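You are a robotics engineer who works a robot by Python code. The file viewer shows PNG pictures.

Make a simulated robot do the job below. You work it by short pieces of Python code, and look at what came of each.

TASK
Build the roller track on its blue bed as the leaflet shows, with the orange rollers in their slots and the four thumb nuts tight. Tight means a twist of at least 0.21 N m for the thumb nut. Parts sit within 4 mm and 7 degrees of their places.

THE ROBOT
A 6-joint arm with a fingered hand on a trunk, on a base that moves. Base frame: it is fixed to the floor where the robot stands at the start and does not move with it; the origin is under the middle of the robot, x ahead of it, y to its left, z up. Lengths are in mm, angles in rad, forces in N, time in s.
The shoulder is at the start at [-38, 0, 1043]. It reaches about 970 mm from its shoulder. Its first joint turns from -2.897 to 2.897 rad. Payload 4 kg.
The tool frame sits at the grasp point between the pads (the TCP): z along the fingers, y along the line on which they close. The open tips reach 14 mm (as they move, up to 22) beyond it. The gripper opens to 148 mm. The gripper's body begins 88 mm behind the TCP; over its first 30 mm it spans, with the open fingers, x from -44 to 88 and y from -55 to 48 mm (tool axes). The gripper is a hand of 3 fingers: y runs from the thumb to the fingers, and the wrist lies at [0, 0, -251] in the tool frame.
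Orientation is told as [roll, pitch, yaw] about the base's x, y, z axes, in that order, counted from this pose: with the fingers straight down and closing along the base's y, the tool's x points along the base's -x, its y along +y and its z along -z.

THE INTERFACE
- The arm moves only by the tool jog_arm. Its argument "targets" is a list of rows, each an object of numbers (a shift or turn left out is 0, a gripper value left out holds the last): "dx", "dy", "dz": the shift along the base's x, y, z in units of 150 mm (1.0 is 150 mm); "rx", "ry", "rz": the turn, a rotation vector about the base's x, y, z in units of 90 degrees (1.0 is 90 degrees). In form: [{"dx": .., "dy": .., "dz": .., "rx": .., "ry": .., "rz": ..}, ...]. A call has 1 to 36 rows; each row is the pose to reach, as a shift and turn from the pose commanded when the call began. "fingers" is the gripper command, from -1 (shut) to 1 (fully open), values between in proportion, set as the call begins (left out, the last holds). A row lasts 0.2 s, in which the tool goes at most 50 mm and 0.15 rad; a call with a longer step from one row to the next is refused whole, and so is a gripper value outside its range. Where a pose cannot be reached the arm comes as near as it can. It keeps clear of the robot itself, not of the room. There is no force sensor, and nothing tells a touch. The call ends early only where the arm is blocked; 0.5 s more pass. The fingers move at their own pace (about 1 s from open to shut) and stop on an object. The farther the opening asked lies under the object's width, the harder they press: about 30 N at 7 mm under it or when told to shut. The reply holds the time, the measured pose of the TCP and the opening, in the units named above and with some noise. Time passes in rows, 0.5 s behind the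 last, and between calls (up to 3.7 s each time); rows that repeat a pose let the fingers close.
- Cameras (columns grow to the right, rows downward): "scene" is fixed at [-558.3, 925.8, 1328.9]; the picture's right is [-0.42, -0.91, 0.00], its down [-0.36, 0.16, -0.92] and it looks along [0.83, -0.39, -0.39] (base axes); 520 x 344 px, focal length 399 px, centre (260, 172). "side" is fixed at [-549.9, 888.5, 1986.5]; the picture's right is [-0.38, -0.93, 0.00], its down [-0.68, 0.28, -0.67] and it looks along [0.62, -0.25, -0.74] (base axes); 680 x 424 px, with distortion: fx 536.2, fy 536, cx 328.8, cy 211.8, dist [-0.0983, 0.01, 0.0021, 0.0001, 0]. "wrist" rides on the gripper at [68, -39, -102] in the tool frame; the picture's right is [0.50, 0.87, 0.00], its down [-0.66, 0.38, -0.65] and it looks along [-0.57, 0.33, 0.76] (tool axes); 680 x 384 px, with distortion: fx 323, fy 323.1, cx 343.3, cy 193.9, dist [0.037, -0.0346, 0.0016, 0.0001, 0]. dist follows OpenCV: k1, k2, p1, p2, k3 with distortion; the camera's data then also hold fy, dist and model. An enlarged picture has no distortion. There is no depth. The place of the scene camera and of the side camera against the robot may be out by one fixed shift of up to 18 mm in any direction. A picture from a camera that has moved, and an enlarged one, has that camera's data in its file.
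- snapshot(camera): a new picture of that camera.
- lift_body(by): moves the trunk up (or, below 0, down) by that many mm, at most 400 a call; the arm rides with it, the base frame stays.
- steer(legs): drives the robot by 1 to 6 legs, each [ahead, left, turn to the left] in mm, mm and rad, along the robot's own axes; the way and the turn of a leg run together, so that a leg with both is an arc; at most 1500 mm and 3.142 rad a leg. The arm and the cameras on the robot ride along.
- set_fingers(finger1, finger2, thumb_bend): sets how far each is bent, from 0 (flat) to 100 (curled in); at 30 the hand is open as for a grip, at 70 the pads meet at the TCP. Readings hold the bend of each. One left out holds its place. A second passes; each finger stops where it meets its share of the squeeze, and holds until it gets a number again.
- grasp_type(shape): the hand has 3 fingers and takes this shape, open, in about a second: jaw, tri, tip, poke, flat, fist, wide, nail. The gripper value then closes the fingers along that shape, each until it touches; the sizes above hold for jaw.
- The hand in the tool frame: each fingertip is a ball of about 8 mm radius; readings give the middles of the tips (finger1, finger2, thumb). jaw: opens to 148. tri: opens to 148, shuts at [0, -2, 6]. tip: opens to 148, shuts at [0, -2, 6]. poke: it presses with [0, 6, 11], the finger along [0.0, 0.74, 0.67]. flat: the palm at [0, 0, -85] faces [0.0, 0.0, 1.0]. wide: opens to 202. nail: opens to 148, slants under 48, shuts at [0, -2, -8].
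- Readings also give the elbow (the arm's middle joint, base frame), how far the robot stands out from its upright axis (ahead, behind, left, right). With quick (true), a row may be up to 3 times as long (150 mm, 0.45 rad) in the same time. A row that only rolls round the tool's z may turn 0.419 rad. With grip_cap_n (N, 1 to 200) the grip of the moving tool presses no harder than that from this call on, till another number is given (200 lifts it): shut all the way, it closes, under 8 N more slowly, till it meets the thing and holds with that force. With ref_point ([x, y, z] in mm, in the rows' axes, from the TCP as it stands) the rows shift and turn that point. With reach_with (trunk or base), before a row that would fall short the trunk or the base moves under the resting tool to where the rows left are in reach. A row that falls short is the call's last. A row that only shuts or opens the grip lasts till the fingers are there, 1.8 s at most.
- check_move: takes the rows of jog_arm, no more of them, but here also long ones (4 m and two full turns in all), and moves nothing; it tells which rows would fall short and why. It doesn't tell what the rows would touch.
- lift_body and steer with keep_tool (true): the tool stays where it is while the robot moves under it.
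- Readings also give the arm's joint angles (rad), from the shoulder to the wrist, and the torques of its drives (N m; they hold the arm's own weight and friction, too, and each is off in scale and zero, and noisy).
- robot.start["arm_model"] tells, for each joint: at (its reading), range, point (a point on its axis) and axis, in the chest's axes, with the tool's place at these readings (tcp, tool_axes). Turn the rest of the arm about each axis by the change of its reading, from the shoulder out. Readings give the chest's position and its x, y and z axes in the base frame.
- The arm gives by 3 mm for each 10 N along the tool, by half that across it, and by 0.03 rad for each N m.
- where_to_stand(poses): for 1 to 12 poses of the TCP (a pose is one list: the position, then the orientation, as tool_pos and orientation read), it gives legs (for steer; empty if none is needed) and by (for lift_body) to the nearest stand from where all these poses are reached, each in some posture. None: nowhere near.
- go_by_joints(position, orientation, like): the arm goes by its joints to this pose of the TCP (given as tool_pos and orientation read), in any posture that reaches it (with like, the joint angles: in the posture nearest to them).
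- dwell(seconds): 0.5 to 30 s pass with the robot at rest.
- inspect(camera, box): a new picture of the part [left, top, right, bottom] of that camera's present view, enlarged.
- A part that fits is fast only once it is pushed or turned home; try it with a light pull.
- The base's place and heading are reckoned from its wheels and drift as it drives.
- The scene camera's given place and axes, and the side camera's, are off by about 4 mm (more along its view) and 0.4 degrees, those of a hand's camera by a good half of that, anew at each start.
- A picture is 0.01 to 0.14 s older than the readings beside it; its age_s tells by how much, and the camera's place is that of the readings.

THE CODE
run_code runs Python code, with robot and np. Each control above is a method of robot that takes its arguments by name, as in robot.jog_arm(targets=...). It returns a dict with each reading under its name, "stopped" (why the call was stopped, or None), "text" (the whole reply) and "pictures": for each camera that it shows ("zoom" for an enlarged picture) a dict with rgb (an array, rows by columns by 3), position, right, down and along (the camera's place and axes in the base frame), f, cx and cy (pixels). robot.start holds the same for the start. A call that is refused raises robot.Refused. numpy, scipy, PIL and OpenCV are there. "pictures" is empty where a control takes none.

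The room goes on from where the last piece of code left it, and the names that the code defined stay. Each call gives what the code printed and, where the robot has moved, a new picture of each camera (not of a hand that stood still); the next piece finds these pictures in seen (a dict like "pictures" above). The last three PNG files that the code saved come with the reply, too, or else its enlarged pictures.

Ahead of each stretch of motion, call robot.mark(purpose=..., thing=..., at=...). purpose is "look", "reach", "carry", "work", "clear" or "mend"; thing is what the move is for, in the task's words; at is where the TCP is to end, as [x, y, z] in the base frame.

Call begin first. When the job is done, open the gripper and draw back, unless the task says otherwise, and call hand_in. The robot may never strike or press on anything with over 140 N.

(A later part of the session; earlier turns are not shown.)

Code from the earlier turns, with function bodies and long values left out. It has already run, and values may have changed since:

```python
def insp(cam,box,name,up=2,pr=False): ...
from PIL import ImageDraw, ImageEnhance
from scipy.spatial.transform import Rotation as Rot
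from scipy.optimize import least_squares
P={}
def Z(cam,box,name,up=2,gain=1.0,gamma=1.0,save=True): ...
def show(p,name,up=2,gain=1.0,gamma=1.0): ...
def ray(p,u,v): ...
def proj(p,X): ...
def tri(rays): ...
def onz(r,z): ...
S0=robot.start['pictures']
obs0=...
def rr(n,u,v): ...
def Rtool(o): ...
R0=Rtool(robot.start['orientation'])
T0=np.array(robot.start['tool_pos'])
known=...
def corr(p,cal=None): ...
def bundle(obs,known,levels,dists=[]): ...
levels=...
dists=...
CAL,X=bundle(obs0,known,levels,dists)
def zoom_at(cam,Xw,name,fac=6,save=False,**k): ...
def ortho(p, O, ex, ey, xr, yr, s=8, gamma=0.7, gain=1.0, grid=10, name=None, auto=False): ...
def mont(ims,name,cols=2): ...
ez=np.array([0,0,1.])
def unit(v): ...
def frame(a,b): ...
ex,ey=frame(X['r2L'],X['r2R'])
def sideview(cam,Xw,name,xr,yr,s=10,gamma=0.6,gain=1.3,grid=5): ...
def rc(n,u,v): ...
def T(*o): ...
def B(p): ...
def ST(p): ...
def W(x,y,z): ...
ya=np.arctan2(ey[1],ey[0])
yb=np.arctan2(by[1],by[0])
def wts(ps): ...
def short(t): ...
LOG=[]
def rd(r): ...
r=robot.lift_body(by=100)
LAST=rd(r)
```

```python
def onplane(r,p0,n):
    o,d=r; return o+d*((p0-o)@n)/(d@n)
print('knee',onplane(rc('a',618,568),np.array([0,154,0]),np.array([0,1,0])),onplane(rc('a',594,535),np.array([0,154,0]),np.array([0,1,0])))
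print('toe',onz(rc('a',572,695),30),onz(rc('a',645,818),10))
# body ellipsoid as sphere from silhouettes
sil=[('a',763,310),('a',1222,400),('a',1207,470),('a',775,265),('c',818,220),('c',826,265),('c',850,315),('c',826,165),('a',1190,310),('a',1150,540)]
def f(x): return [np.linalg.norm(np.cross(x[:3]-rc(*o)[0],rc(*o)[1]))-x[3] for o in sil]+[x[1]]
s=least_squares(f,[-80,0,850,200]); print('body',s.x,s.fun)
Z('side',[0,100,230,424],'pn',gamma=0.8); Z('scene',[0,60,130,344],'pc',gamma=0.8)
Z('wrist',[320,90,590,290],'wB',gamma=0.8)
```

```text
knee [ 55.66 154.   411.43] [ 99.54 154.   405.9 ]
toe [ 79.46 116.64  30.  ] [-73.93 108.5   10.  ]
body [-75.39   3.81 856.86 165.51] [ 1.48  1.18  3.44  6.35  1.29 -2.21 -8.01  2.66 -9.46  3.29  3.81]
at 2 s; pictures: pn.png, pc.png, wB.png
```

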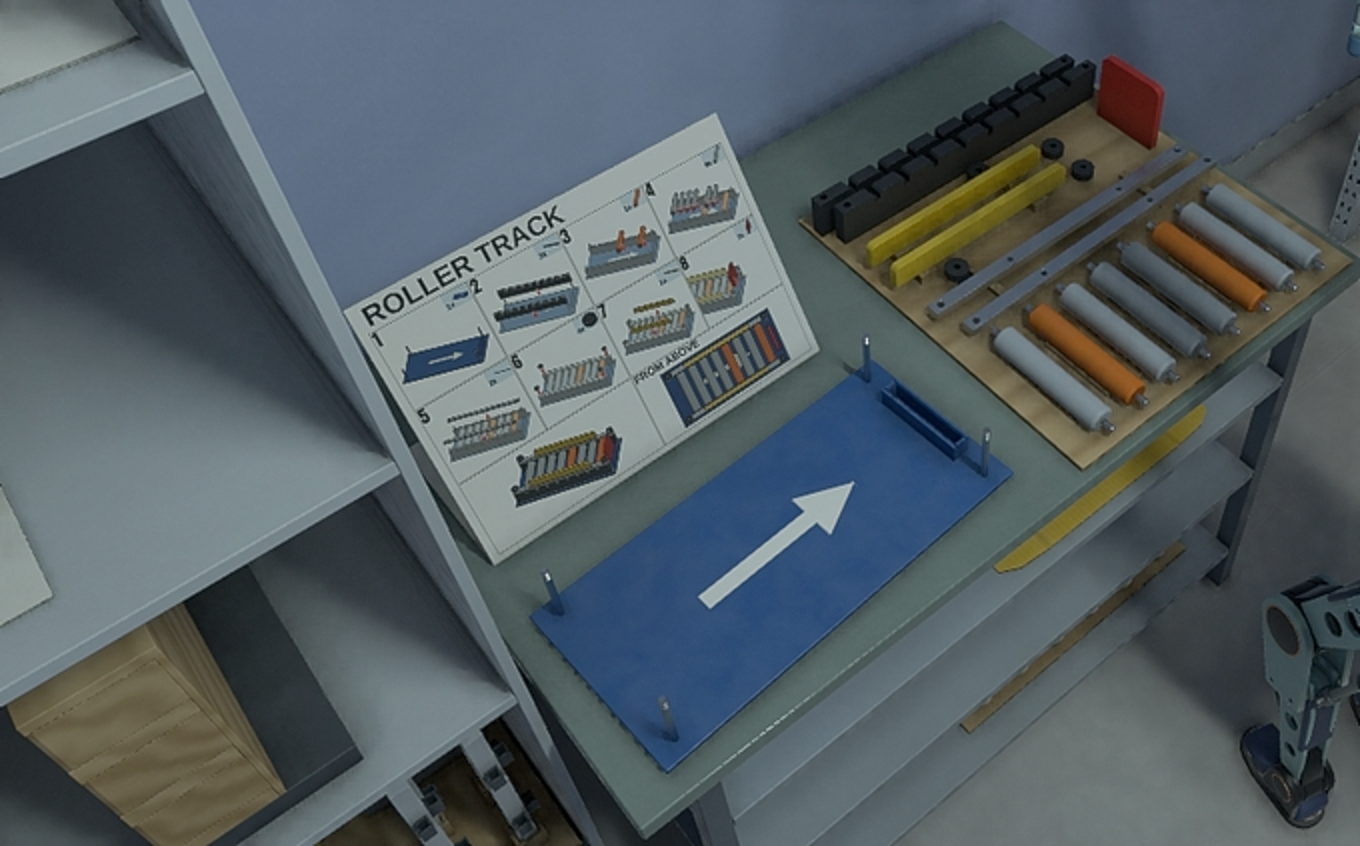

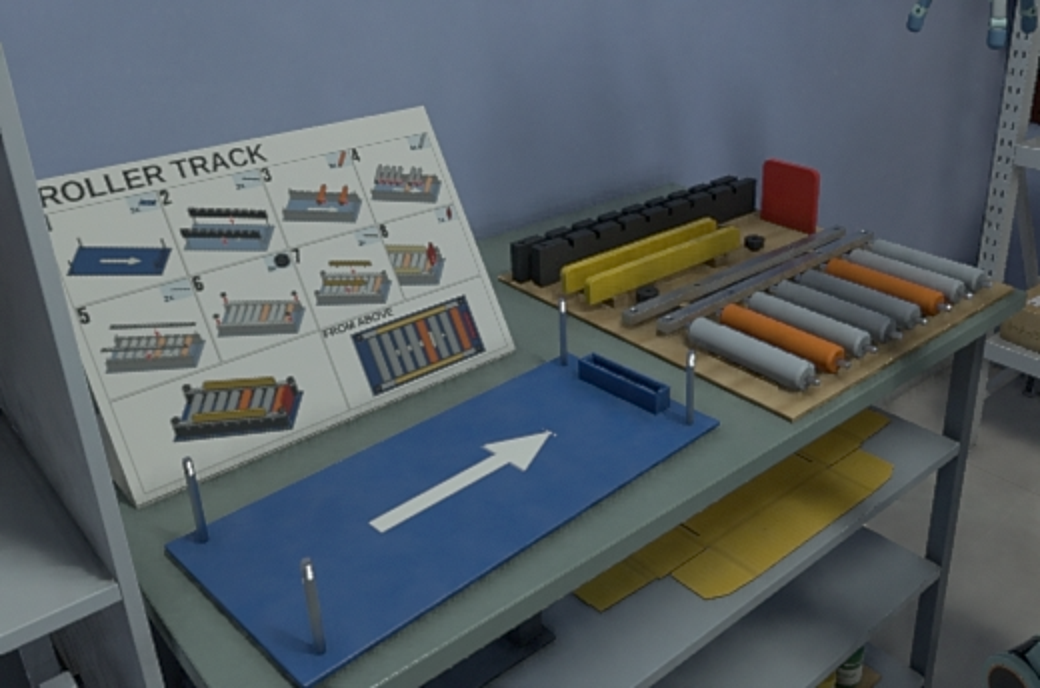

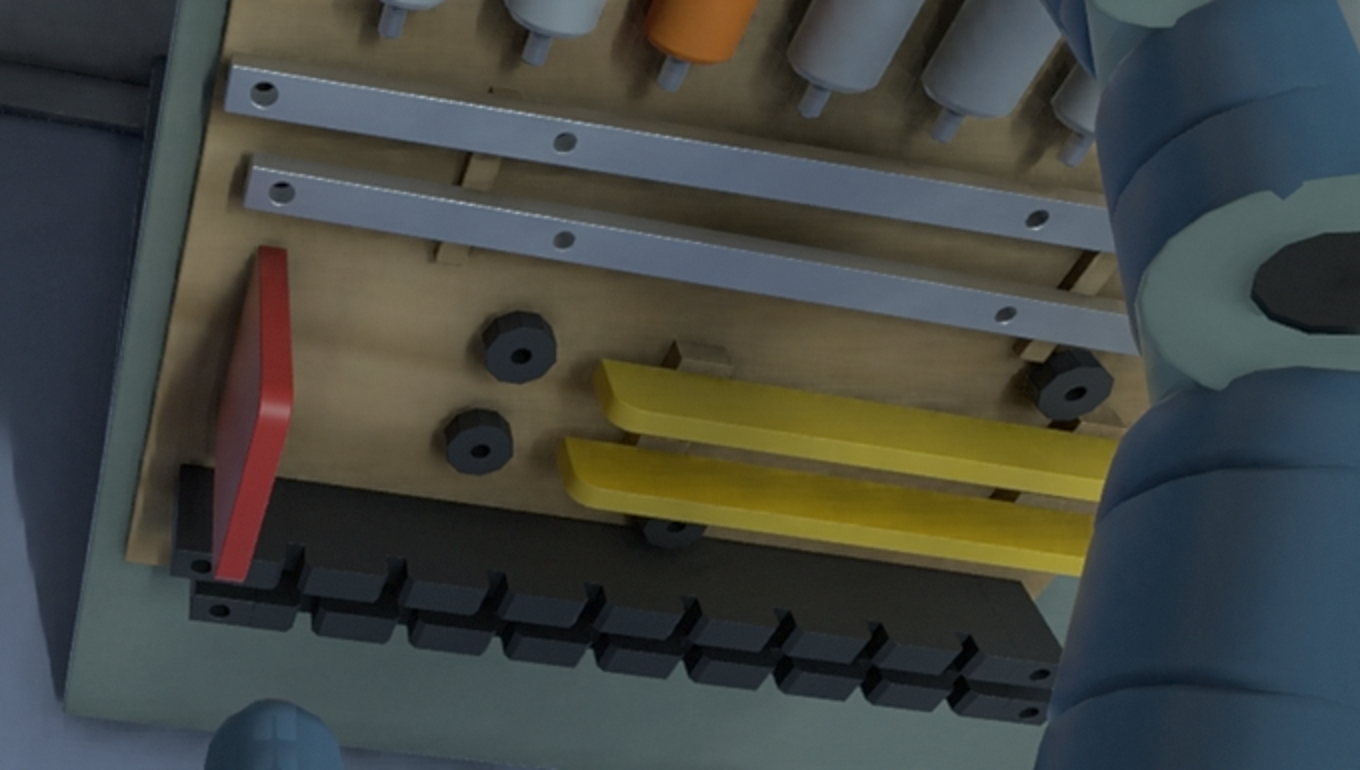

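```python
for k,u,v in [('s1R',281,192),('s2R',263,93),('s1r',564,240),('s2r',565,142),('s1l',1005,315),('s2l',1036,218),('nD',521,355),('nC',480,451),('nA',1076,393),('r2R',200,566),('r1R',219,610),('r2L',1040,675),('r1L',1028,712)]:
    obs0[k].append(('wB',u,v))
Xold={k:v.copy() for k,v in X.items()}
CAL,X=bundle(obs0,known,levels,dists)
print([ (k,X[k]-Xold[k]) for k in ['r1L','s2R','tFL','tNR']])
ex,ey=frame(X['r2L'],X['r2R']);O=X['r2L']*[1,1,0]
bx,by=frame((X['tFL']+X['tNL'])/2,(X['tFR']+X['tNR'])/2)
BO=(X['tFL']+X['tNL']+X['tFR']+X['tNR'])/4*[1,1,0]
def WB(x,y,z): return BO+bx*x+by*y+ez*z
def BB(p): p=np.array(p)-BO; return np.array([p@bx,p@by,p[2]])
for cam in ['side','scene']:
    for i,x in enumerate([20,130,240,380]):
        for j,y in enumerate([-60,-200,-330]):
            zoom_at(cam,W(x,y,835),f'B{cam}{i}{j}')
    zoom_at(cam,WB(205,0,830),'pk'+cam)
    zoom_at(cam,W(402,-87,860),'rd'+cam)
zs=X['aTip'][2]; print('bed top',zs,'rail top',X['r1L'][2])
a=ortho(P['pkside'],WB(0,0,zs+30),bx,by,(175,235),(-70,70),s=7,gamma=0.55,gain=1.3)
b=ortho(P['pkscene'],WB(0,0,zs+30),bx,by,(175,235),(-70,70),s=7,gamma=0.55,gain=1.3)
c=ortho(P['pkside'],WB(0,0,zs),bx,by,(175,235),(-70,70),s=7,gamma=0.55,gain=1.3)
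mont([a,b,c],'m1',3)
a=ortho(P['rdside'],W(397,0,0),-ey,ez,(20,150),(800,920),s=5,gamma=0.6)
b=ortho(P['rdscene'],W(397,0,0),-ey,ez,(20,150),(800,920),s=5,gamma=0.6)
mont([a,b],'m2',2)
ims=[ortho(P[n],W(0,-115.3,0),ex,ez,xr,(800,865),s=6,gamma=0.6) for n,xr in [('Bside00',(-35,65)),('Bside20',(170,270)),('Bscene00',(-35,65)),('Bscene20',(170,270))]]
mont(ims,'m3',2)
```

```text
cost 27.129926418779178 254 2.4409551436307733 {'scene': array([-8.6 , 18.97, -1.15,  2.42, -2.24,  6.56]), 'side': array([-13.34,  18.76,   6.6 ,  -2.39,   0.29,  -1.74]), 'wrist': array([-2.04,  1.76, -0.55,  6.33,  0.79,  4.45])} [-9.77 17.21  2.36]
[4.6  4.88 2.08 0.99 1.73 3.07 4.85 4.87 4.2  1.23 1.86 3.06 1.72 1.01 1.12 2.15 2.29 2.37 5.52 5.76 4.46 2.48 2.63 1.27]
[('r1L', array([ 4.76,  9.8 , -4.93])), ('s2R', array([ 3.2 ,  0.26, -5.07])), ('tFL', array([-3.81, 17.79, -4.08])), ('tNR', array([-3.21,  8.95, -4.08]))]
bed top 805.1996909114775 rail top 858.665601571738
at 2 s; pictures: m1.png, m2.png, m3.png
```

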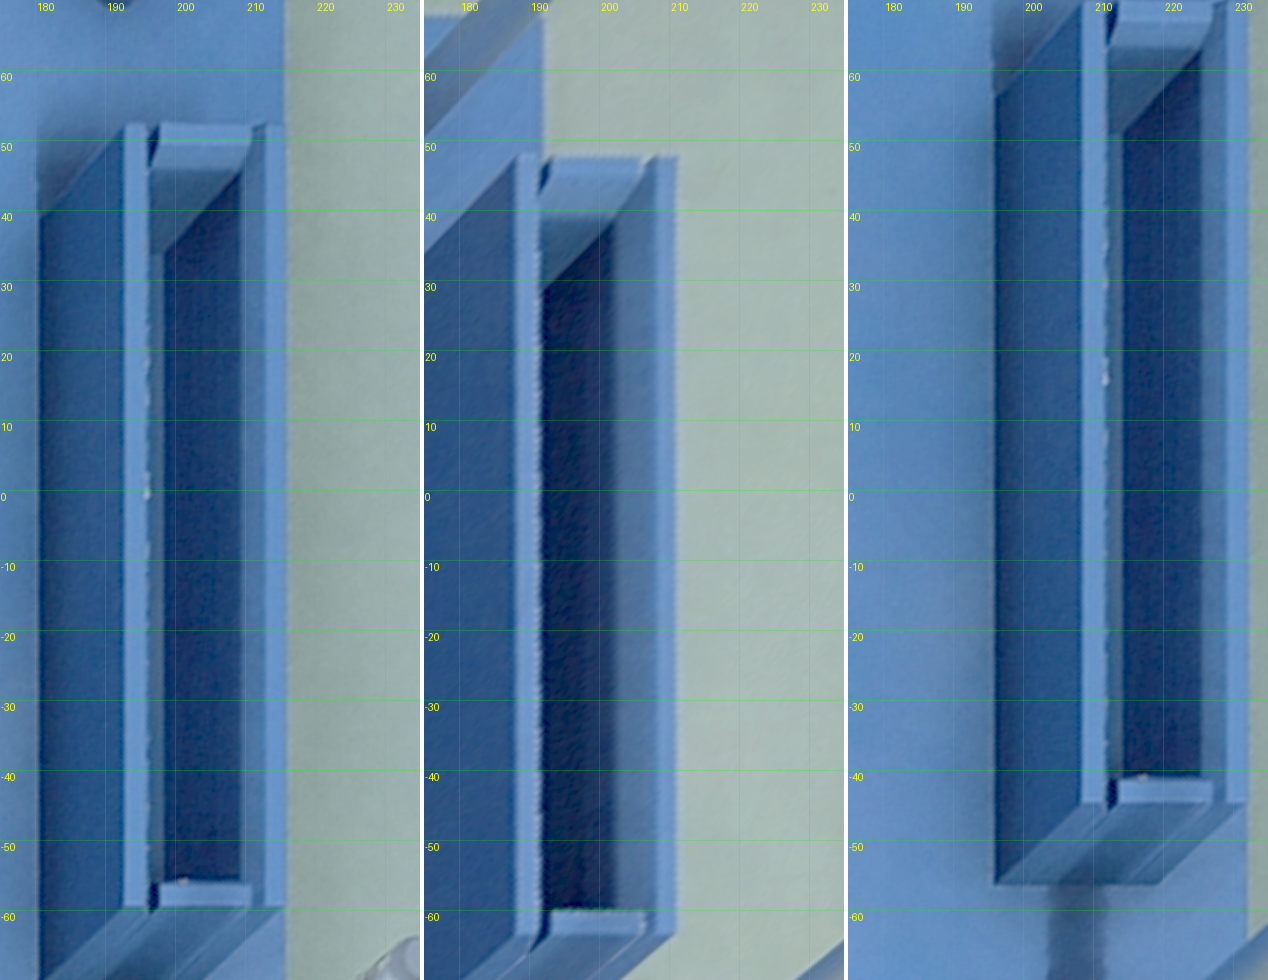

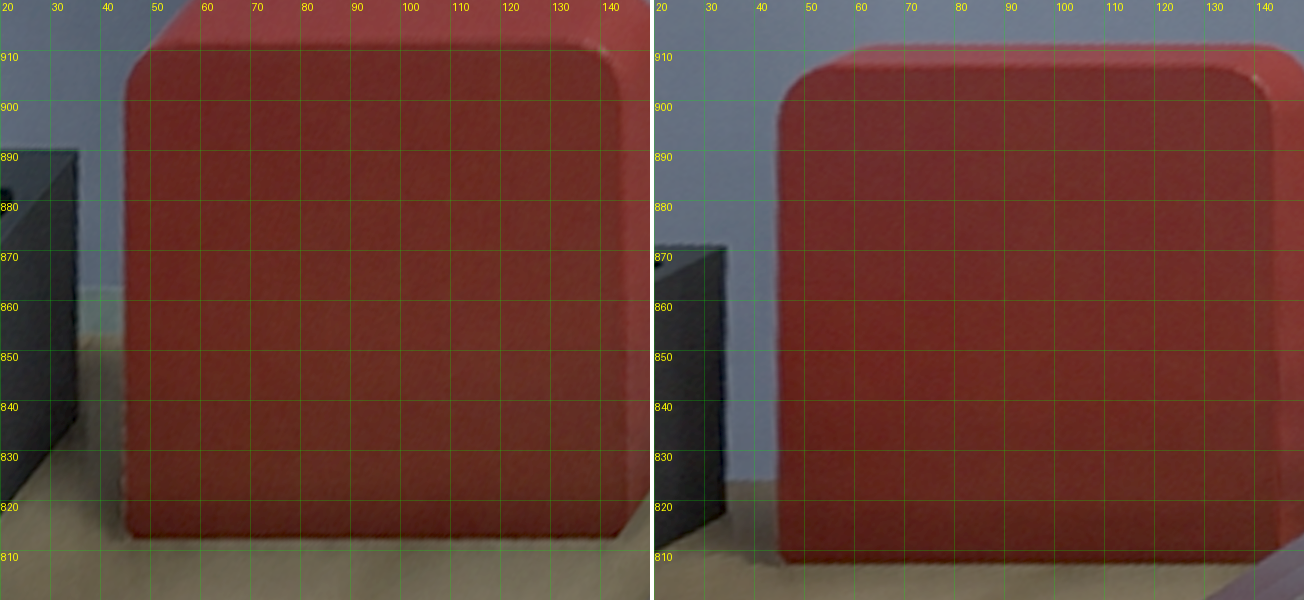

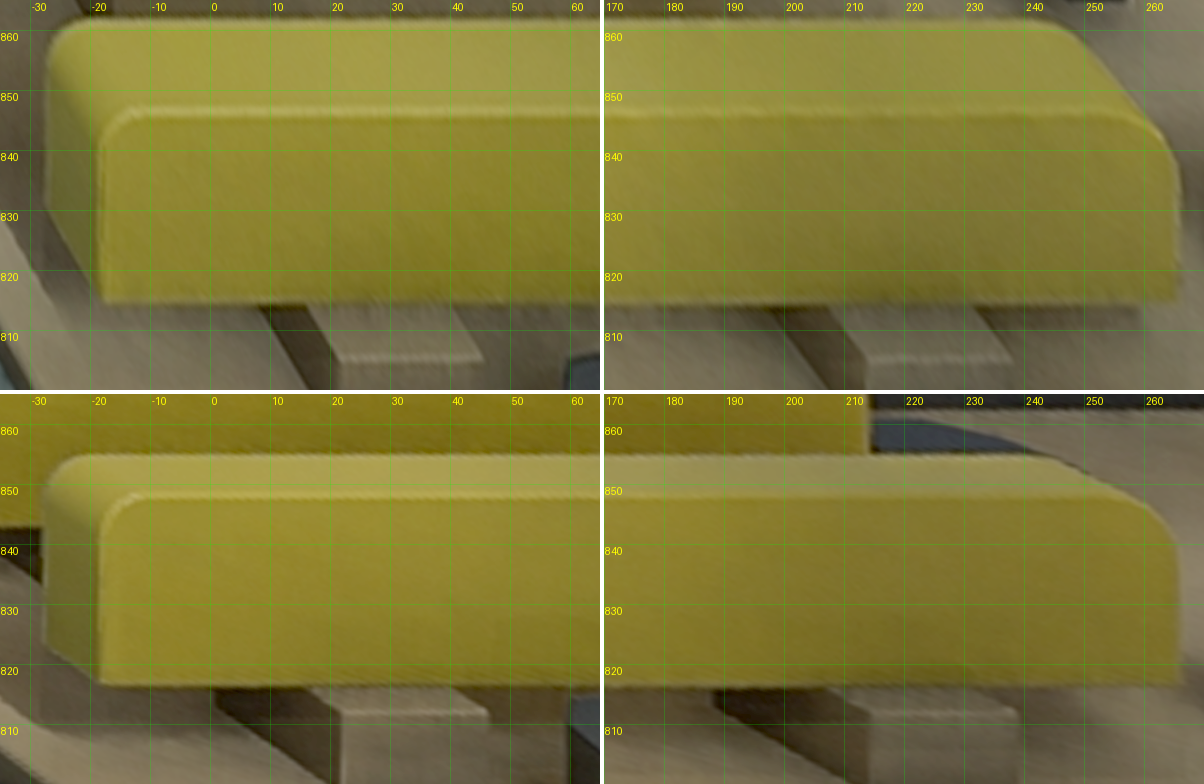

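```python
R1=Rtool(LAST['orientation']); w=P['wB']
print(R1.T@(w['position']-np.array(LAST['tool_pos'])),1000*R1.T@w['right'],1000*R1.T@w['along'])
w=S0['wrist'];print(R0.T@(w['position']-T0),1000*R0.T@w['right'],1000*R0.T@w['along'])
print(P['wB']['position'],seen['wrist']['position'])
from scipy.sparse import lil_matrix
# views: a view = one robot state.  P[name]['view'] names it; VIEW[view]=dict(stand, tcp, R, tips)
VIEW={'v0':dict(stand=0,rd=rd(robot.start)),'v1':dict(stand=0,rd=LAST)}
P['wA']['view']='v0';P['wB']['view']='v1'
tipobs=[('v0',0,'cH',566,612),('v0',0,'sH',584,814),('v0',1,'cH',179,493),('v0',1,'sH',256,474),('v0',2,'cH',730,504),('v0',2,'sH',841,522)]
def rigid(v6,c):
    Rm=Rot.from_rotvec(v6[3:]/1000).as_matrix(); return Rm,c+v6[:3]-Rm@c
def bundle2(obs,tipobs,levels,dists,main=0,sp=0.7,sr=2.0,Xinit=None,verbose=True):
    names=[k for k in obs if len(obs[k])>1 or any(k in l for l in levels)]
    vs=sorted({P[o[0]]['view'] for k in names for o in obs[k] if P[o[0]]['cam']=='wrist'}|{t[0] for t in tipobs})
    stands=sorted({VIEW[v]['stand'] for v in vs}-{main})
    X0={k:(Xinit[k] if Xinit and k in Xinit else (T(*obs[k])[0] if len(obs[k])>1 else onz(rc(*obs[k][0]),828))) for k in names}
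    n0=21+6*len(vs)+6*len(stands)
    ix={k:i for i,k in enumerate(names)}
    bypic={}
    for k in names:
        for o in obs[k]: bypic.setdefault(o[0],[]).append((ix[k],o[1],o[2]))
    bypic={n:(np.array([a[0] for a in l]),np.array([a[1:] for a in l],float)/P[n]['up']) for n,l in bypic.items()}
    def un(x):
        return {'scene':x[0:6],'side':x[6:12],'wrist':x[12:18]},x[18:21],{v:x[21+6*i:27+6*i] for i,v in enumerate(vs)},{s:x[21+6*len(vs)+6*i:27+6*len(vs)+6*i] for i,s in enumerate(stands)},x[n0:].reshape(-1,3)
    def vt(v,dv,ds):
        Rm,t=rigid(dv[v],np.array(VIEW[v]['rd']['tool_pos']))
        s=VIEW[v]['stand']
        if s in ds:
            R2,t2=rigid(ds[s],np.zeros(3)); Rm,t=R2@Rm,R2@t+t2
        return Rm,t
    def res(x):
        cal,sh,dv,ds,Xa=un(x); r=[]; C={}
        def cam(n):
            if n not in C:
                p=corr(P[n],cal)
                if p['cam']=='wrist':
                    Rm,t=vt(p['view'],dv,ds); p['position']=Rm@p['position']+t
                    for a in('right','down','along'): p[a]=Rm@p[a]
                C[n]=p
            return C[n]
        for n,(ii,uv) in bypic.items():
            p=cam(n); z=(Xa[ii]-p['position'])@p['along']
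            r.append(((proj(p,Xa[ii])-uv)*z[:,None]/p['f']/0.3).ravel())
        for v,i,n,u,w in tipobs:
            q=VIEW[v]['rd']; Xk=np.array(q['tool_pos'])+Rtool(q['orientation'])@np.array(q['fingertips'][i]); Rm,t=vt(v,dv,ds); Xk=Rm@Xk+t
            p=cam(n); z=(Xk-p['position'])@p['along']
            r.append((proj(p,Xk)[0]-np.array([u,w])/p['up'])*z/p['f']/1.5)
        for l in levels:
            z=Xa[[ix[k] for k in l],2]; r.append((z-z.mean())/0.15)
        for grp in dists:
            d=np.array([np.linalg.norm(Xa[ix[a]]-Xa[ix[b]]) for a,b in grp]); r.append((d-d.mean())/0.2)
        for c in('scene','side'): r+=[(cal[c][:3]-sh)/5,cal[c][3:]/np.array([6,6,6 if main==0 else 15])]
        r+=[sh/(8 if main==0 else np.array([20,20,8])),cal['wrist'][:3]/2.5,cal['wrist'][3:]/4]
        for v in vs: r+=[dv[v][:3]/sp,dv[v][3:]/sr]
        for s in stands: r+=[ds[s]/np.array([20,20,1,1,1,20])]
        return np.concatenate(r)
    x0=np.r_[CAL['scene'],CAL['side'],CAL['wrist'],np.zeros(n0-18),np.concatenate([X0[k] for k in names])]
    s=least_squares(res,x0,loss='soft_l1',f_scale=2)
    cal,sh,dv,ds,Xa=un(s.x)
    if verbose:
        print('cost',s.cost,len(s.fun),np.abs(s.fun).max(),cal,sh,ds)
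        for v in dv: print(v,dv[v])
        cov=np.linalg.inv(s.jac.T@s.jac); sd=np.sqrt(np.diag(cov)); print('sd wrist',sd[12:18],'sd pts',{k:sd[n0+3*ix[k]:n0+3*ix[k]+3] for k in['tFL','tNR','s1R']})
    return cal,{k:Xa[i] for k,i in ix.items()},dv,ds
CAL,X,dv,ds=bundle2(obs0,tipobs,levels,dists)
print(np.linalg.norm(X['tFL']-X['tFR']),[ (k,X[k]-Xold[k]) for k in ['r1L','s2R','tFL','tNR']])
```

```text
[  66.4   -38.2  -102.23] [500.1  866.     2.63] [-567.84  325.56  755.94]
[ 67.7  -39.7  -99.66] [500.3  865.8   -0.17] [-565.9   327.16  756.67]
[ 324.5  -24.7 1233.8] [ 324.5  -24.7 1233.8]
cost 20.832028083387716 266 1.5641019871025161 {'scene': array([ 5.27,  5.48, -4.36,  3.08, -3.24,  6.15]), 'side': array([ 0.19,  5.23, -6.3 , -1.61, -0.15, -2.02]), 'wrist': array([-1.33, -0.08,  1.57,  1.3 ,  2.56,  4.04])} [ 2.25  4.51 -4.48] {}
v0 [-0.04  0.01  0.88  0.63 -0.84  0.72]
v1 [ 0.03 -0.04 -0.83  0.21  1.85 -0.71]
sd wrist [1.87 1.1  1.34 2.49 2.69 2.54] sd pts {'tFL': array([3.34, 4.59, 1.75]), 'tNR': array([2.27, 2.71, 1.75]), 's1R': array([1.94, 1.56, 1.88])}
408.9428018243537 [('r1L', array([0.51, 2.04, 0.23])), ('s2R', array([0.35, 0.31, 0.17])), ('tFL', array([-1.09,  3.46,  0.33])), ('tNR', array([-0.89,  1.83,  0.32]))]
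at 2 s; pictures: none, as the robot has not moved
```

```python
def setframes():
    global ex,ey,O,bx,by,BO,ya,yb
    ex,ey=frame(X['r2L'],X['r2R']);O=X['r2L']*[1,1,0]
    bx,by=frame((X['tFL']+X['tNL'])/2,(X['tFR']+X['tNR'])/2)
    BO=(X['tFL']+X['tNL']+X['tFR']+X['tNR'])/4*[1,1,0]
    ya=np.arctan2(ey[1],ey[0]); yb=np.arctan2(by[1],by[0])
setframes()
key={'r1':W(190,44,850),'push':W(-58,15,835),'red':W(402,-87,900),'nB':X['nB'],'nC':X['nC'],'FL':X['tFL'],'NL':X['tNL'],'NR':X['tNR'],'roll1':W(22,-330,826),'roll2':W(76,-330,826),'nearrail':WB(0,-89,850),'slot1':WB(-163,0,850),'pocket':WB(206,0,900)}
for a0,t0,hd in [(305,85,0.17),(290,85,0.17),(300,75,0.17)]:
    S=-a0*ex+t0*ey
    print(a0,t0,{k:(int(np.linalg.norm((p-S)[:2])),int(np.degrees(np.arctan2(*(p-S)[1::-1])-ya-hd))) for k,p in key.items()})
print('edge',T(('sC',843,830),('cC',337,614))[0]@ey,T(('c',697,105),('a',721,101)),T(('c',697,105),('a',721,101))[0]@ey)
print('panel',[B(onplane(rc(*o),W(0,-296,0),ey)) for o in [('sE',92,0),('sE',497,846),('cE',90,0),('cE',290,688),('pn',202,0)]])
```

```text
305 85 {'r1': (687, -22), 'push': (646, -1), 'red': (652, -44), 'nB': (615, -24), 'nC': (624, -34), 'FL': (696, 44), 'NL': (598, 58), 'NR': (292, 20), 'roll1': (295, -7), 'roll2': (298, -17), 'nearrail': (425, 45), 'slot1': (609, 48), 'pocket': (374, 14)}
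290 85 {'r1': (683, -21), 'push': (648, 0), 'red': (643, -43), 'nB': (611, -23), 'nC': (618, -33), 'FL': (708, 45), 'NL': (612, 58), 'NR': (300, 22), 'roll1': (296, -4), 'roll2': (296, -15), 'nearrail': (437, 47), 'slot1': (621, 49), 'pocket': (381, 16)}
300 75 {'r1': (695, -22), 'push': (657, -1), 'red': (657, -43), 'nB': (624, -23), 'nC': (631, -33), 'FL': (706, 44), 'NL': (607, 57), 'NR': (304, 20), 'roll1': (305, -6), 'roll2': (307, -16), 'nearrail': (434, 45), 'slot1': (618, 48), 'pocket': (386, 14)}
edge 275.49538749843333 (array([289.48, -21.31, 803.98]), [0.67, 0.67]) 267.2964405500907
panel [array([-601.  , -296.  , 1109.18]), array([-603.9 , -296.  ,  618.69]), array([-607.32, -296.  ,  987.58]), array([-601.9 , -296.  ,  754.43]), array([-596.23, -296.  , 1593.36])]
at 2 s; pictures: none, as the robot has not moved
```

```python
hd=ya+0.17; S=-303*ex+83*ey; C=S[:2]+19.6*np.array([np.cos(hd),np.sin(hd)])
d=C-np.array([1.8,-2.2]); th=hd-0.001
V=np.array([[np.sin(th)/th,-(1-np.cos(th))/th],[(1-np.cos(th))/th,np.sin(th)/th]])
leg=np.linalg.solve(V,d); print(C,hd,leg)
r=robot.steer(legs=[[float(leg[0]),float(leg[1]),float(th)]]); print(r['text']); LAST=rd(r)
```

```text
[ -1.49 322.95] 0.4969791755470587 [ 77.41 319.27]
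time: 5.5
tool_pos: [333.0, 532.0, 1133.6]
orientation: [-0.001, -0.004, 0.5]
gripper_width: 147.9
shape: jaw
bend: [30.0, 30.0, 30.0]
fingertips: [[70.6, 41.6, 6.3], [-71.3, 41.0, 6.4], [0.2, -81.7, 6.0]]
joint angles: [-0.035, 0.024, 0.0, 1.92, -0.005, 1.084, -1.534]
joint torques: [-0.44, -8.98, -0.02, -7.91, 0.02, -0.01, 0.06]
elbow: [55.5, 366.4, 1510.4]
trunk travel left (down, up): [-292.0, 25.0]
robot x, y, heading: [-6.3, 330.2, 0.498]
stands out: [477.0, 263.0, 383.0, 260.0]
chest position: [-48.6, 309.3, 1148.0]
chest axes: [[0.8725, 0.476, -0.1105], [-0.479, 0.8778, -0.0003], [0.0969, 0.0532, 0.9939]]
at 5 s; pictures: scene, wrist, side
```

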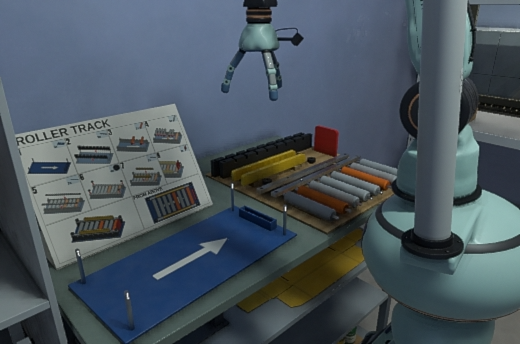

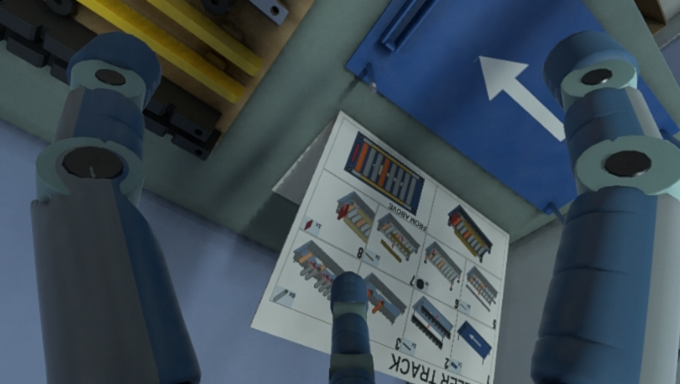

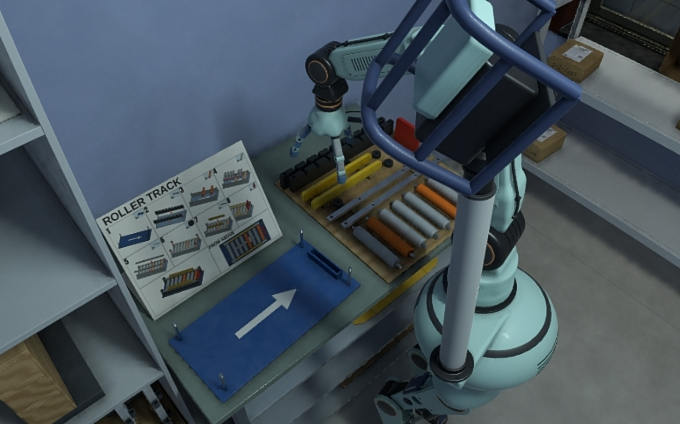

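```python
VIEW['v2']=dict(stand=1,rd=LAST)
def patches(keys,cam,view,name,half=15,s=10,cols=5,fac=6,gamma=0.7,gain=1.2,Xs=None):
    ims=[]; out={}
    base=corr(dict(robot.snapshot(camera=cam)['pictures'][cam],cam=cam))
    H,Wd=base['rgb'].shape[:2]
    for k in keys:
        Xk=(Xs or X)[k]; u,v=proj(base,Xk)[0]
        if not(0<u<Wd and 0<v<H) or (Xk-base['position'])@base['along']<0: print(k,'out'); continue
        n=f'{view}_{cam}_{k}'; z=(Xk-base['position'])@base['along']
        f_=min(fac,H/(3.2*half*base['f']/z)); w,h=Wd/f_/2,H/f_/2
        u=min(max(u,w),Wd-w); v=min(max(v,h),H-h)
        p=Z(cam,[u-w,v-h,u+w,v+h],n,save=False); p['view']=view
        im=ortho(p,Xk,bx,by,(-half,half),(-half,half),s=s,gamma=gamma,gain=gain,grid=5)
        ImageDraw.Draw(im).text((im.width-40,im.height-14),k,fill=(255,0,255)); ims.append(im)
        p['oX']=Xk.copy(); p['ocam']=corr(p); p['oe']=(bx.copy(),by.copy())
    mont(ims,name,cols)
def addobs(view,cam,d):
    for k,(a,b) in d.items():
        n=f'{view}_{cam}_{k}'; p=P[n]; uv=proj(p['ocam'],p['oX']+a*p['oe'][0]+b*p['oe'][1])[0]*p['up']
        obs0.setdefault(k,[]); obs0[k]=[o for o in obs0[k] if o[0]!=n]+[(n,uv[0],uv[1])]
patches(['r1L','r2L','s1L','nA','tFR','tFL','aTip','aWF','aWN','aNF','aNN'],'wrist','v2','m1',half=20,s=8,cols=4)
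Tn=np.array(LAST['tool_pos'])
zoom_at('scene',Tn+ez*30,'cH2',fac=4.5,save=True,gamma=0.8); zoom_at('side',Tn+ez*40,'sH2',fac=4.5,save=True,gamma=0.8)
```

```text
nA out
at 5 s; pictures: m1.png, cH2.png, sH2.png
```

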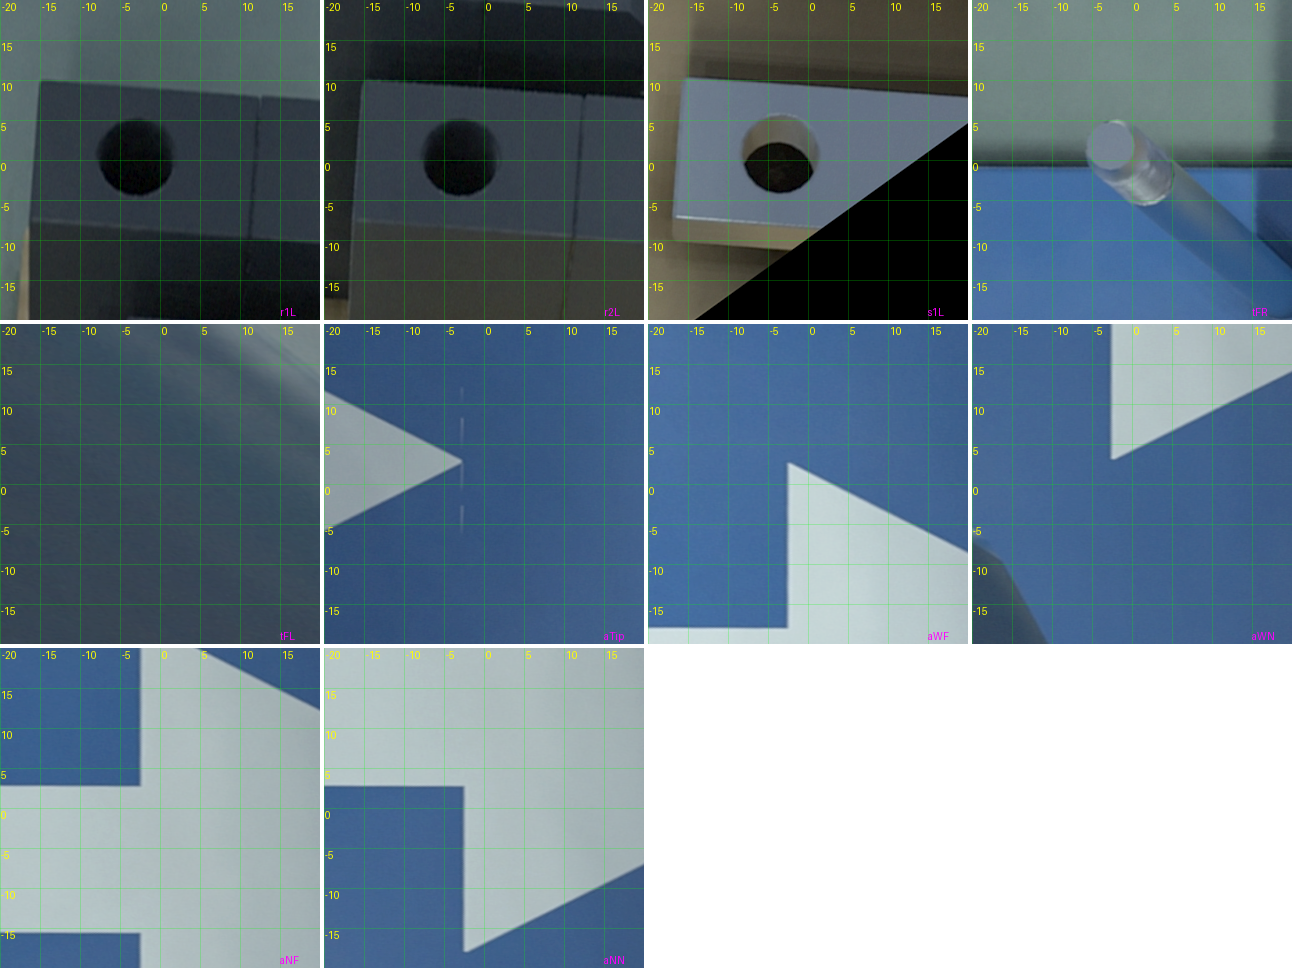

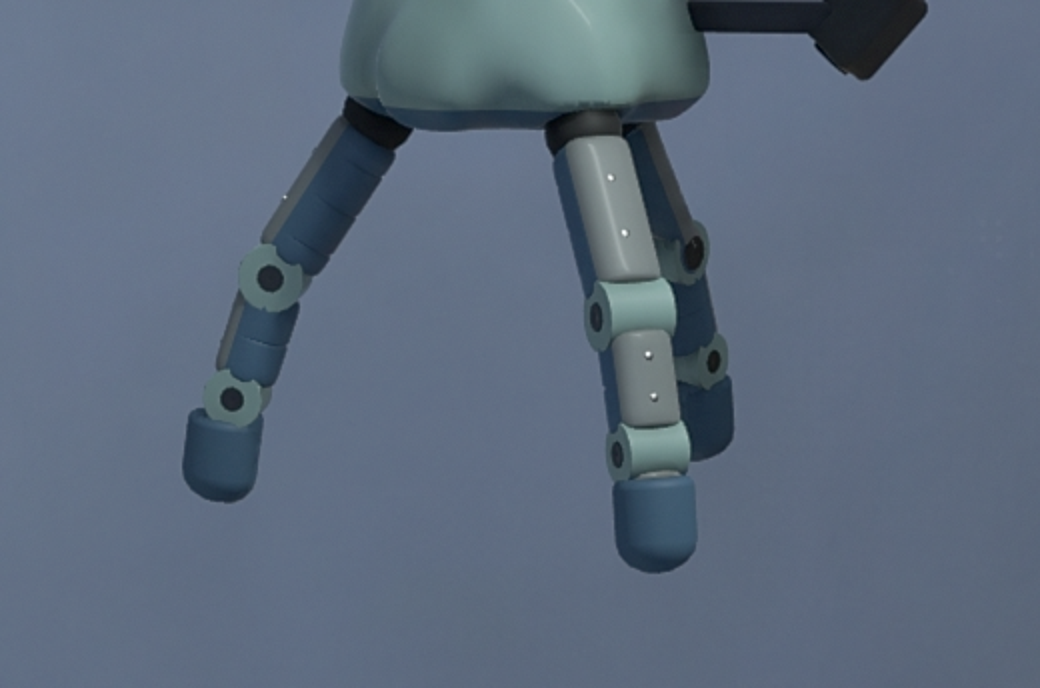

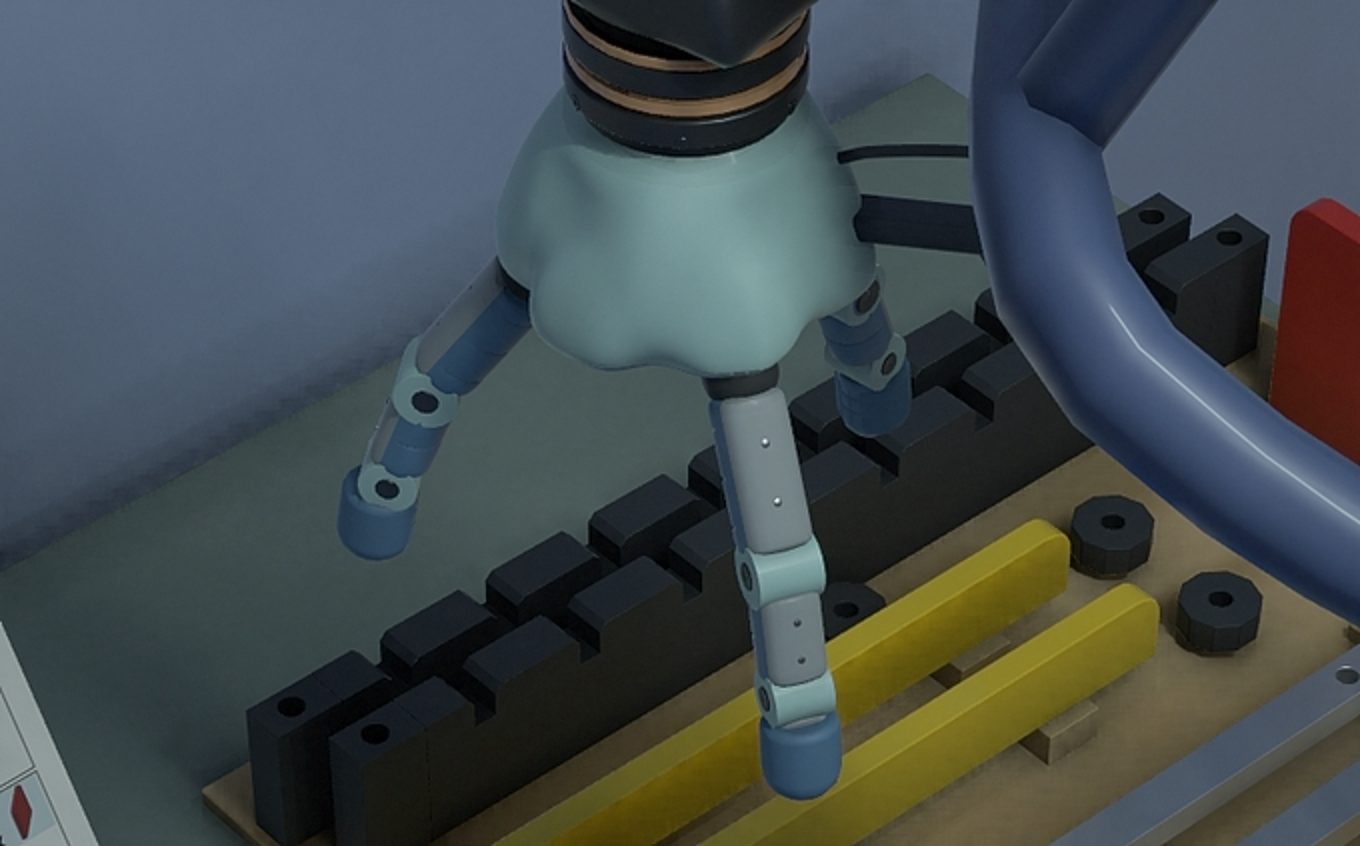

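```python
addobs('v2','wrist',{'r1L':(-3.05,0.45),'r2L':(-3.2,0.45),'s1L':(-3.45,0.85),'tFR':(-2.8,1.8),'aTip':(-2.75,2.9),'aWF':(-2.0,2.75),'aWN':(-2.6,3.0),'aNF':(-2.45,2.75),'aNN':(-2.55,2.75)})
obs0['aWF'][-1]=obs0['aWF'][-1]
addobs('v2','wrist',{'aWF':(-2.5,2.75)})
tipobs+=[('v2',1,'cH2',220,470),('v2',1,'sH2',375,526),('v2',0,'cH2',656,538),('v2',0,'sH2',802,766),('v2',2,'sH2',873,404)]
obs0.update({'k1':[('cH2',270,278),('sH2',424,402)],'k2':[('cH2',232,399),('sH2',386,489)],'k3':[('cH2',611,177),('sH2',765,442)],'k4':[('cH2',625,233),('sH2',778,502)],'k5':[('cH2',648,355),('sH2',797,623)],'k6':[('cH2',654,397),('sH2',801,660)],'k7':[('cH2',714,360),('sH2',889,364)]})
CAL,X,dv,ds=bundle2(obs0,tipobs,levels,dists,main=1,Xinit=X); setframes()
print(np.linalg.norm(X['tFL']-X['tFR']),[ (k,X[k]) for k in ['r1L','s2R','tFL','tNR','aTip']])
R2=Rtool(LAST['orientation']); w=P['v2_wrist_r1L']
print(R2.T@(w['position']-Tn),1000*R2.T@w['right'],1000*R2.T@w['along'])
for a,b in [('j1','k1'),('j2','k2'),('sc1','k3'),('sc4','k6'),('j3','k7')]:
    Rs,ts=rigid(ds[0],np.zeros(3))
    print(R0.T@(Rs.T@(X[a]-ts)-T0),R2.T@(X[b]-Tn))
```

```text
cost 27.209275419042886 334 1.7350153953341205 {'scene': array([11.05,  8.32, -5.99,  2.62, -3.11,  3.25]), 'side': array([  6.36,   8.02, -10.29,  -1.66,   0.3 ,  -4.92]), 'wrist': array([-2.43,  0.02,  1.19,  3.24,  1.98,  3.84])} [ 8.43  7.93 -6.82] {0: array([-1.23,  6.37, -0.07,  0.36,  0.18, -2.3 ])}
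v0 [-0.15 -0.15  1.13  1.12 -0.88  0.82]
v1 [ 0.14  0.16 -1.21  0.54  1.5  -0.87]
v2 [-0.01 -0.02  0.08 -1.22  0.06  0.19]
sd wrist [1.58 0.93 1.12 2.29 2.75 2.96] sd pts {'tFL': array([2.46, 2.65, 1.73]), 'tNR': array([1.71, 1.27, 1.73]), 's1R': array([2.76, 2.75, 1.99])}
407.2581422993053 [('r1L', array([586.46, 571.14, 864.35])), ('s2R', array([500.05,  83.72, 829.88])), ('tFL', array([185.38, 983.65, 890.22])), ('tNR', array([176.74, 538.96, 890.23])), ('aTip', array([219.15, 669.44, 811.05]))]
[ 67.18 -38.5  -99.73] [499.56 866.24  -1.16] [-565.41  327.08  757.24]
[-52.6   40.78 -47.32] [-53.26  42.12 -46.68]
[-62.87  45.82 -15.56] [-63.69  47.04 -14.71]
[ 47.85  27.59 -79.09] [ 46.97  28.45 -78.39]
[ 71.43  41.36 -29.92] [ 70.21  42.15 -29.06]
[  7.88 -78.71 -15.26] [  8.21 -76.49 -15.14]
at 5 s; pictures: none, as the robot has not moved
```

```python
CMD=dict(p=np.array([332.7,531.8,1133.0]),o=np.array([0,0,0.499]))   # o: tilt x, tilt y (base rotvec), yaw
def Rof(o): return Rot.from_rotvec([o[0],o[1],0])*Rot.from_rotvec([0,0,o[2]])
def Mof(o): return Rof(o).as_matrix()@np.diag([-1.,1,-1])
def fv(width): return float(np.clip(width/74-1,-1,1))
def plan(wps,acc=16,blend=40,wmax=0.135):
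    # wps: (pos, o or yaw or None, speed mm/row on the way to it[, blend])
    pts=[np.r_[CMD['p'],CMD['o']]];sp=[];bl=[]
    for w in wps:
        o=w[1]
        o=pts[-1][3:] if o is None else (np.r_[pts[-1][3:5],o] if np.isscalar(o) else np.array(o,float))
        pts.append(np.r_[w[0],o]);sp.append(w[2]);bl.append(w[3] if len(w)>3 else blend)
    Lr=45/wmax
    def dist(a,b):
        d=b-a; return max(np.linalg.norm(d[:3]),np.linalg.norm(d[3:])*Lr)
    Q=[pts[0]];V=[sp[0]]
    def line(b,v):
        a=Q[-1];n=max(1,int(dist(a,b)/0.5))
        for i in range(1,n+1): Q.append(a+(b-a)*i/n);V.append(v)
    for i in range(1,len(pts)):
        if i==len(pts)-1: line(pts[i],sp[i-1]);break
        d0,d1=dist(pts[i-1],pts[i]),dist(pts[i],pts[i+1]); rr_=min(bl[i-1],d0*0.5,d1*0.5)
        if rr_<0.3: line(pts[i],sp[i-1]);continue
        a=pts[i]+(pts[i-1]-pts[i])*rr_/d0;b=pts[i]+(pts[i+1]-pts[i])*rr_/d1
        line(a,sp[i-1]);n=max(3,int(2*rr_/0.5))
        for k in range(1,n+1):
            t=k/n;Q.append((1-t)**2*a+2*t*(1-t)*pts[i]+t*t*b);V.append(sp[i-1]*(1-t)+sp[i]*t)
    Q=np.array(Q);V=np.array(V,float);ds_=np.array([dist(Q[i],Q[i+1]) for i in range(len(Q)-1)])+1e-9
    V[0]=min(V[0],acc*0.4);V[-1]=min(V[-1],acc*0.25)
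    for i in range(1,len(V)): V[i]=min(V[i],np.sqrt(V[i-1]**2+2*acc*ds_[i-1]))
    for i in range(len(V)-2,-1,-1): V[i]=min(V[i],np.sqrt(V[i+1]**2+2*acc*ds_[i]))
    t=np.r_[0,np.cumsum(2*ds_/(V[1:]+V[:-1]))];n=max(1,int(np.ceil(t[-1]-0.05)))
    ts=np.linspace(0,t[-1],n+1)[1:]
    return np.array([np.interp(ts,t,Q[:,j]) for j in range(6)]).T
def torows(Q):
    rows=[];Ri=Rof(CMD['o']).inv()
    for q in Q:
        d=(q[:3]-CMD['p'])/150;rv=(Rof(q[3:])*Ri).as_rotvec()/(np.pi/2)
        rows.append(dict(zip(['dx','dy','dz','rx','ry','rz'],[round(float(v),6) for v in np.r_[d,rv]])))
    return rows
def report(r,quiet=False):
    global LAST
    LAST=rd(r); e=np.array(r['tool_pos'])-CMD['p']
    er=Rot.from_matrix(Rtool(r['orientation'])@Mof(CMD['o']).T).as_rotvec()*1000
    s=''
    if 'wrist' in r.get('pictures',{}):
        w=r['pictures']['wrist']; LAST['wcam']={k:v for k,v in w.items() if k!='rgb'}
        s=' camerr '+str(w['position']-CMD['p']-Mof(CMD['o'])@np.array([67.5,-39,-100.5]))
    LOG.append(dict(cmd={k:v.copy() for k,v in CMD.items()},rd=LAST))
    if not quiet: print('t',r['time'],'stop',r['stopped'],'pos',r['tool_pos'],'err',e,'rot',er,s,'w',r['gripper_width'],'\n  tips',r['fingertips'],'bend',r['bend'],'q',r['joint angles'],'tau',r['joint torques'])
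    return r
def run(Q,quiet=False,**kw):
    Q=np.atleast_2d(Q)
    for i in range(0,len(Q),36):
        q=Q[i:i+36]; r=robot.jog_arm(targets=torows(q),**kw); kw={}
        CMD['p']=q[-1,:3].copy();CMD['o']=q[-1,3:].copy()
        report(r,quiet and not r['stopped'])
        if r['stopped']: print(r['text']); raise RuntimeError('stopped: '+str(r['stopped']))
    return r
def go(wps,acc=16,blend=40,**kw): return run(plan(wps,acc,blend),**kw)
def hold(**kw): return run(np.r_[CMD['p'],CMD['o']],**kw)
def chk(Q):
    Q=np.atleast_2d(Q); idx=np.unique(np.linspace(0,len(Q)-1,min(36,len(Q))).astype(int))
    print('check',len(Q),short(robot.check_move(targets=torows(Q[idx]))['text']))
def mark(purpose,thing,at): robot.mark(purpose=purpose,thing=thing,at=[round(float(v),1) for v in at])
psi=ya+np.pi/4
def tcp_for(tipw,tipt,o): return tipw-Mof(o)@np.array(tipt)
hov=tcp_for(W(-28,1,888),[0,-50,13],[0,0,psi])
Q=plan([(hov+ez*60+ex*5,psi,42),(hov,psi,25)]); chk(Q)
mark('reach','rail',tcp_for(W(-28,1,829),[0,-50,13],[0,0,psi]))
run(Q,fingers=fv(84));
```

```text
check 10 every row is in reach
t 7.9 stop None pos [510.3, 598.9, 899.9] err [-0.22  0.14 -1.1 ] rot [ 2.68  0.9  -0.93]  w 84.1 
  tips [[42.9, 25.3, 6.6], [-43.2, 25.1, 6.3], [0.0, -49.7, 6.3]] bend [47.0, 47.0, 47.0] q [0.023, 0.778, 0.0, 1.401, 0.007, 0.852, -2.206] tau [-0.31, -17.81, 0.4, -6.75, 0.1, -0.1, 0.01]
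at 8 s; pictures: scene, wrist, side
```

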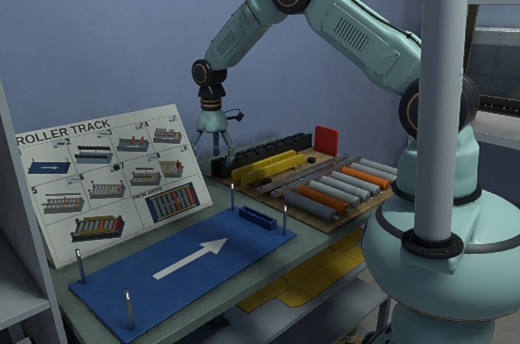

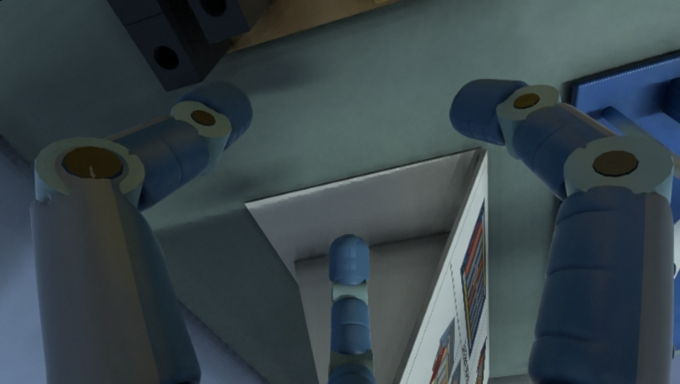

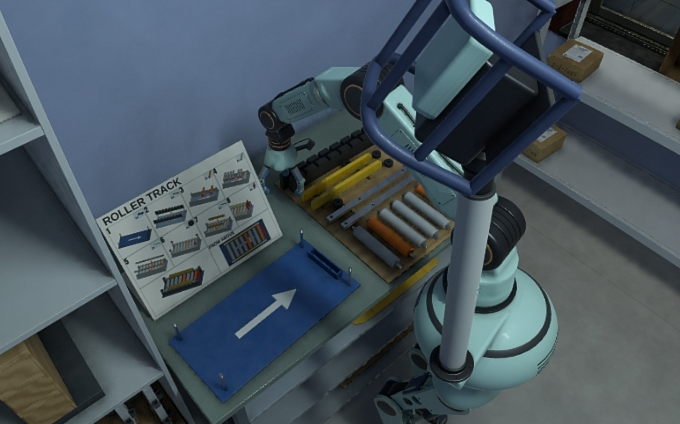

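```python
VIEW['v3']=dict(stand=1,rd=LAST)
Tn=CMD['p']
zoom_at('scene',Tn+ez*10,'cH3',fac=6,save=True,gamma=0.7); zoom_at('side',Tn+ez*10,'sH3',fac=6,save=True,gamma=0.7)
patches(['r1L','r2L'],'wrist','v3','m1',half=20,s=10,cols=2,gamma=0.5,gain=1.5)
w=P['v3_wrist_r1L']; print(Mof(CMD['o']).T@(w['position']-CMD['p']),1000*Mof(CMD['o']).T@w['right'],1000*Mof(CMD['o']).T@w['along'])
```

```text
[  67.75  -38.64 -101.5 ] [499.05 866.57  -0.8 ] [-568.88  328.24  754.  ]
at 8 s; pictures: cH3.png, sH3.png, m1.png
```

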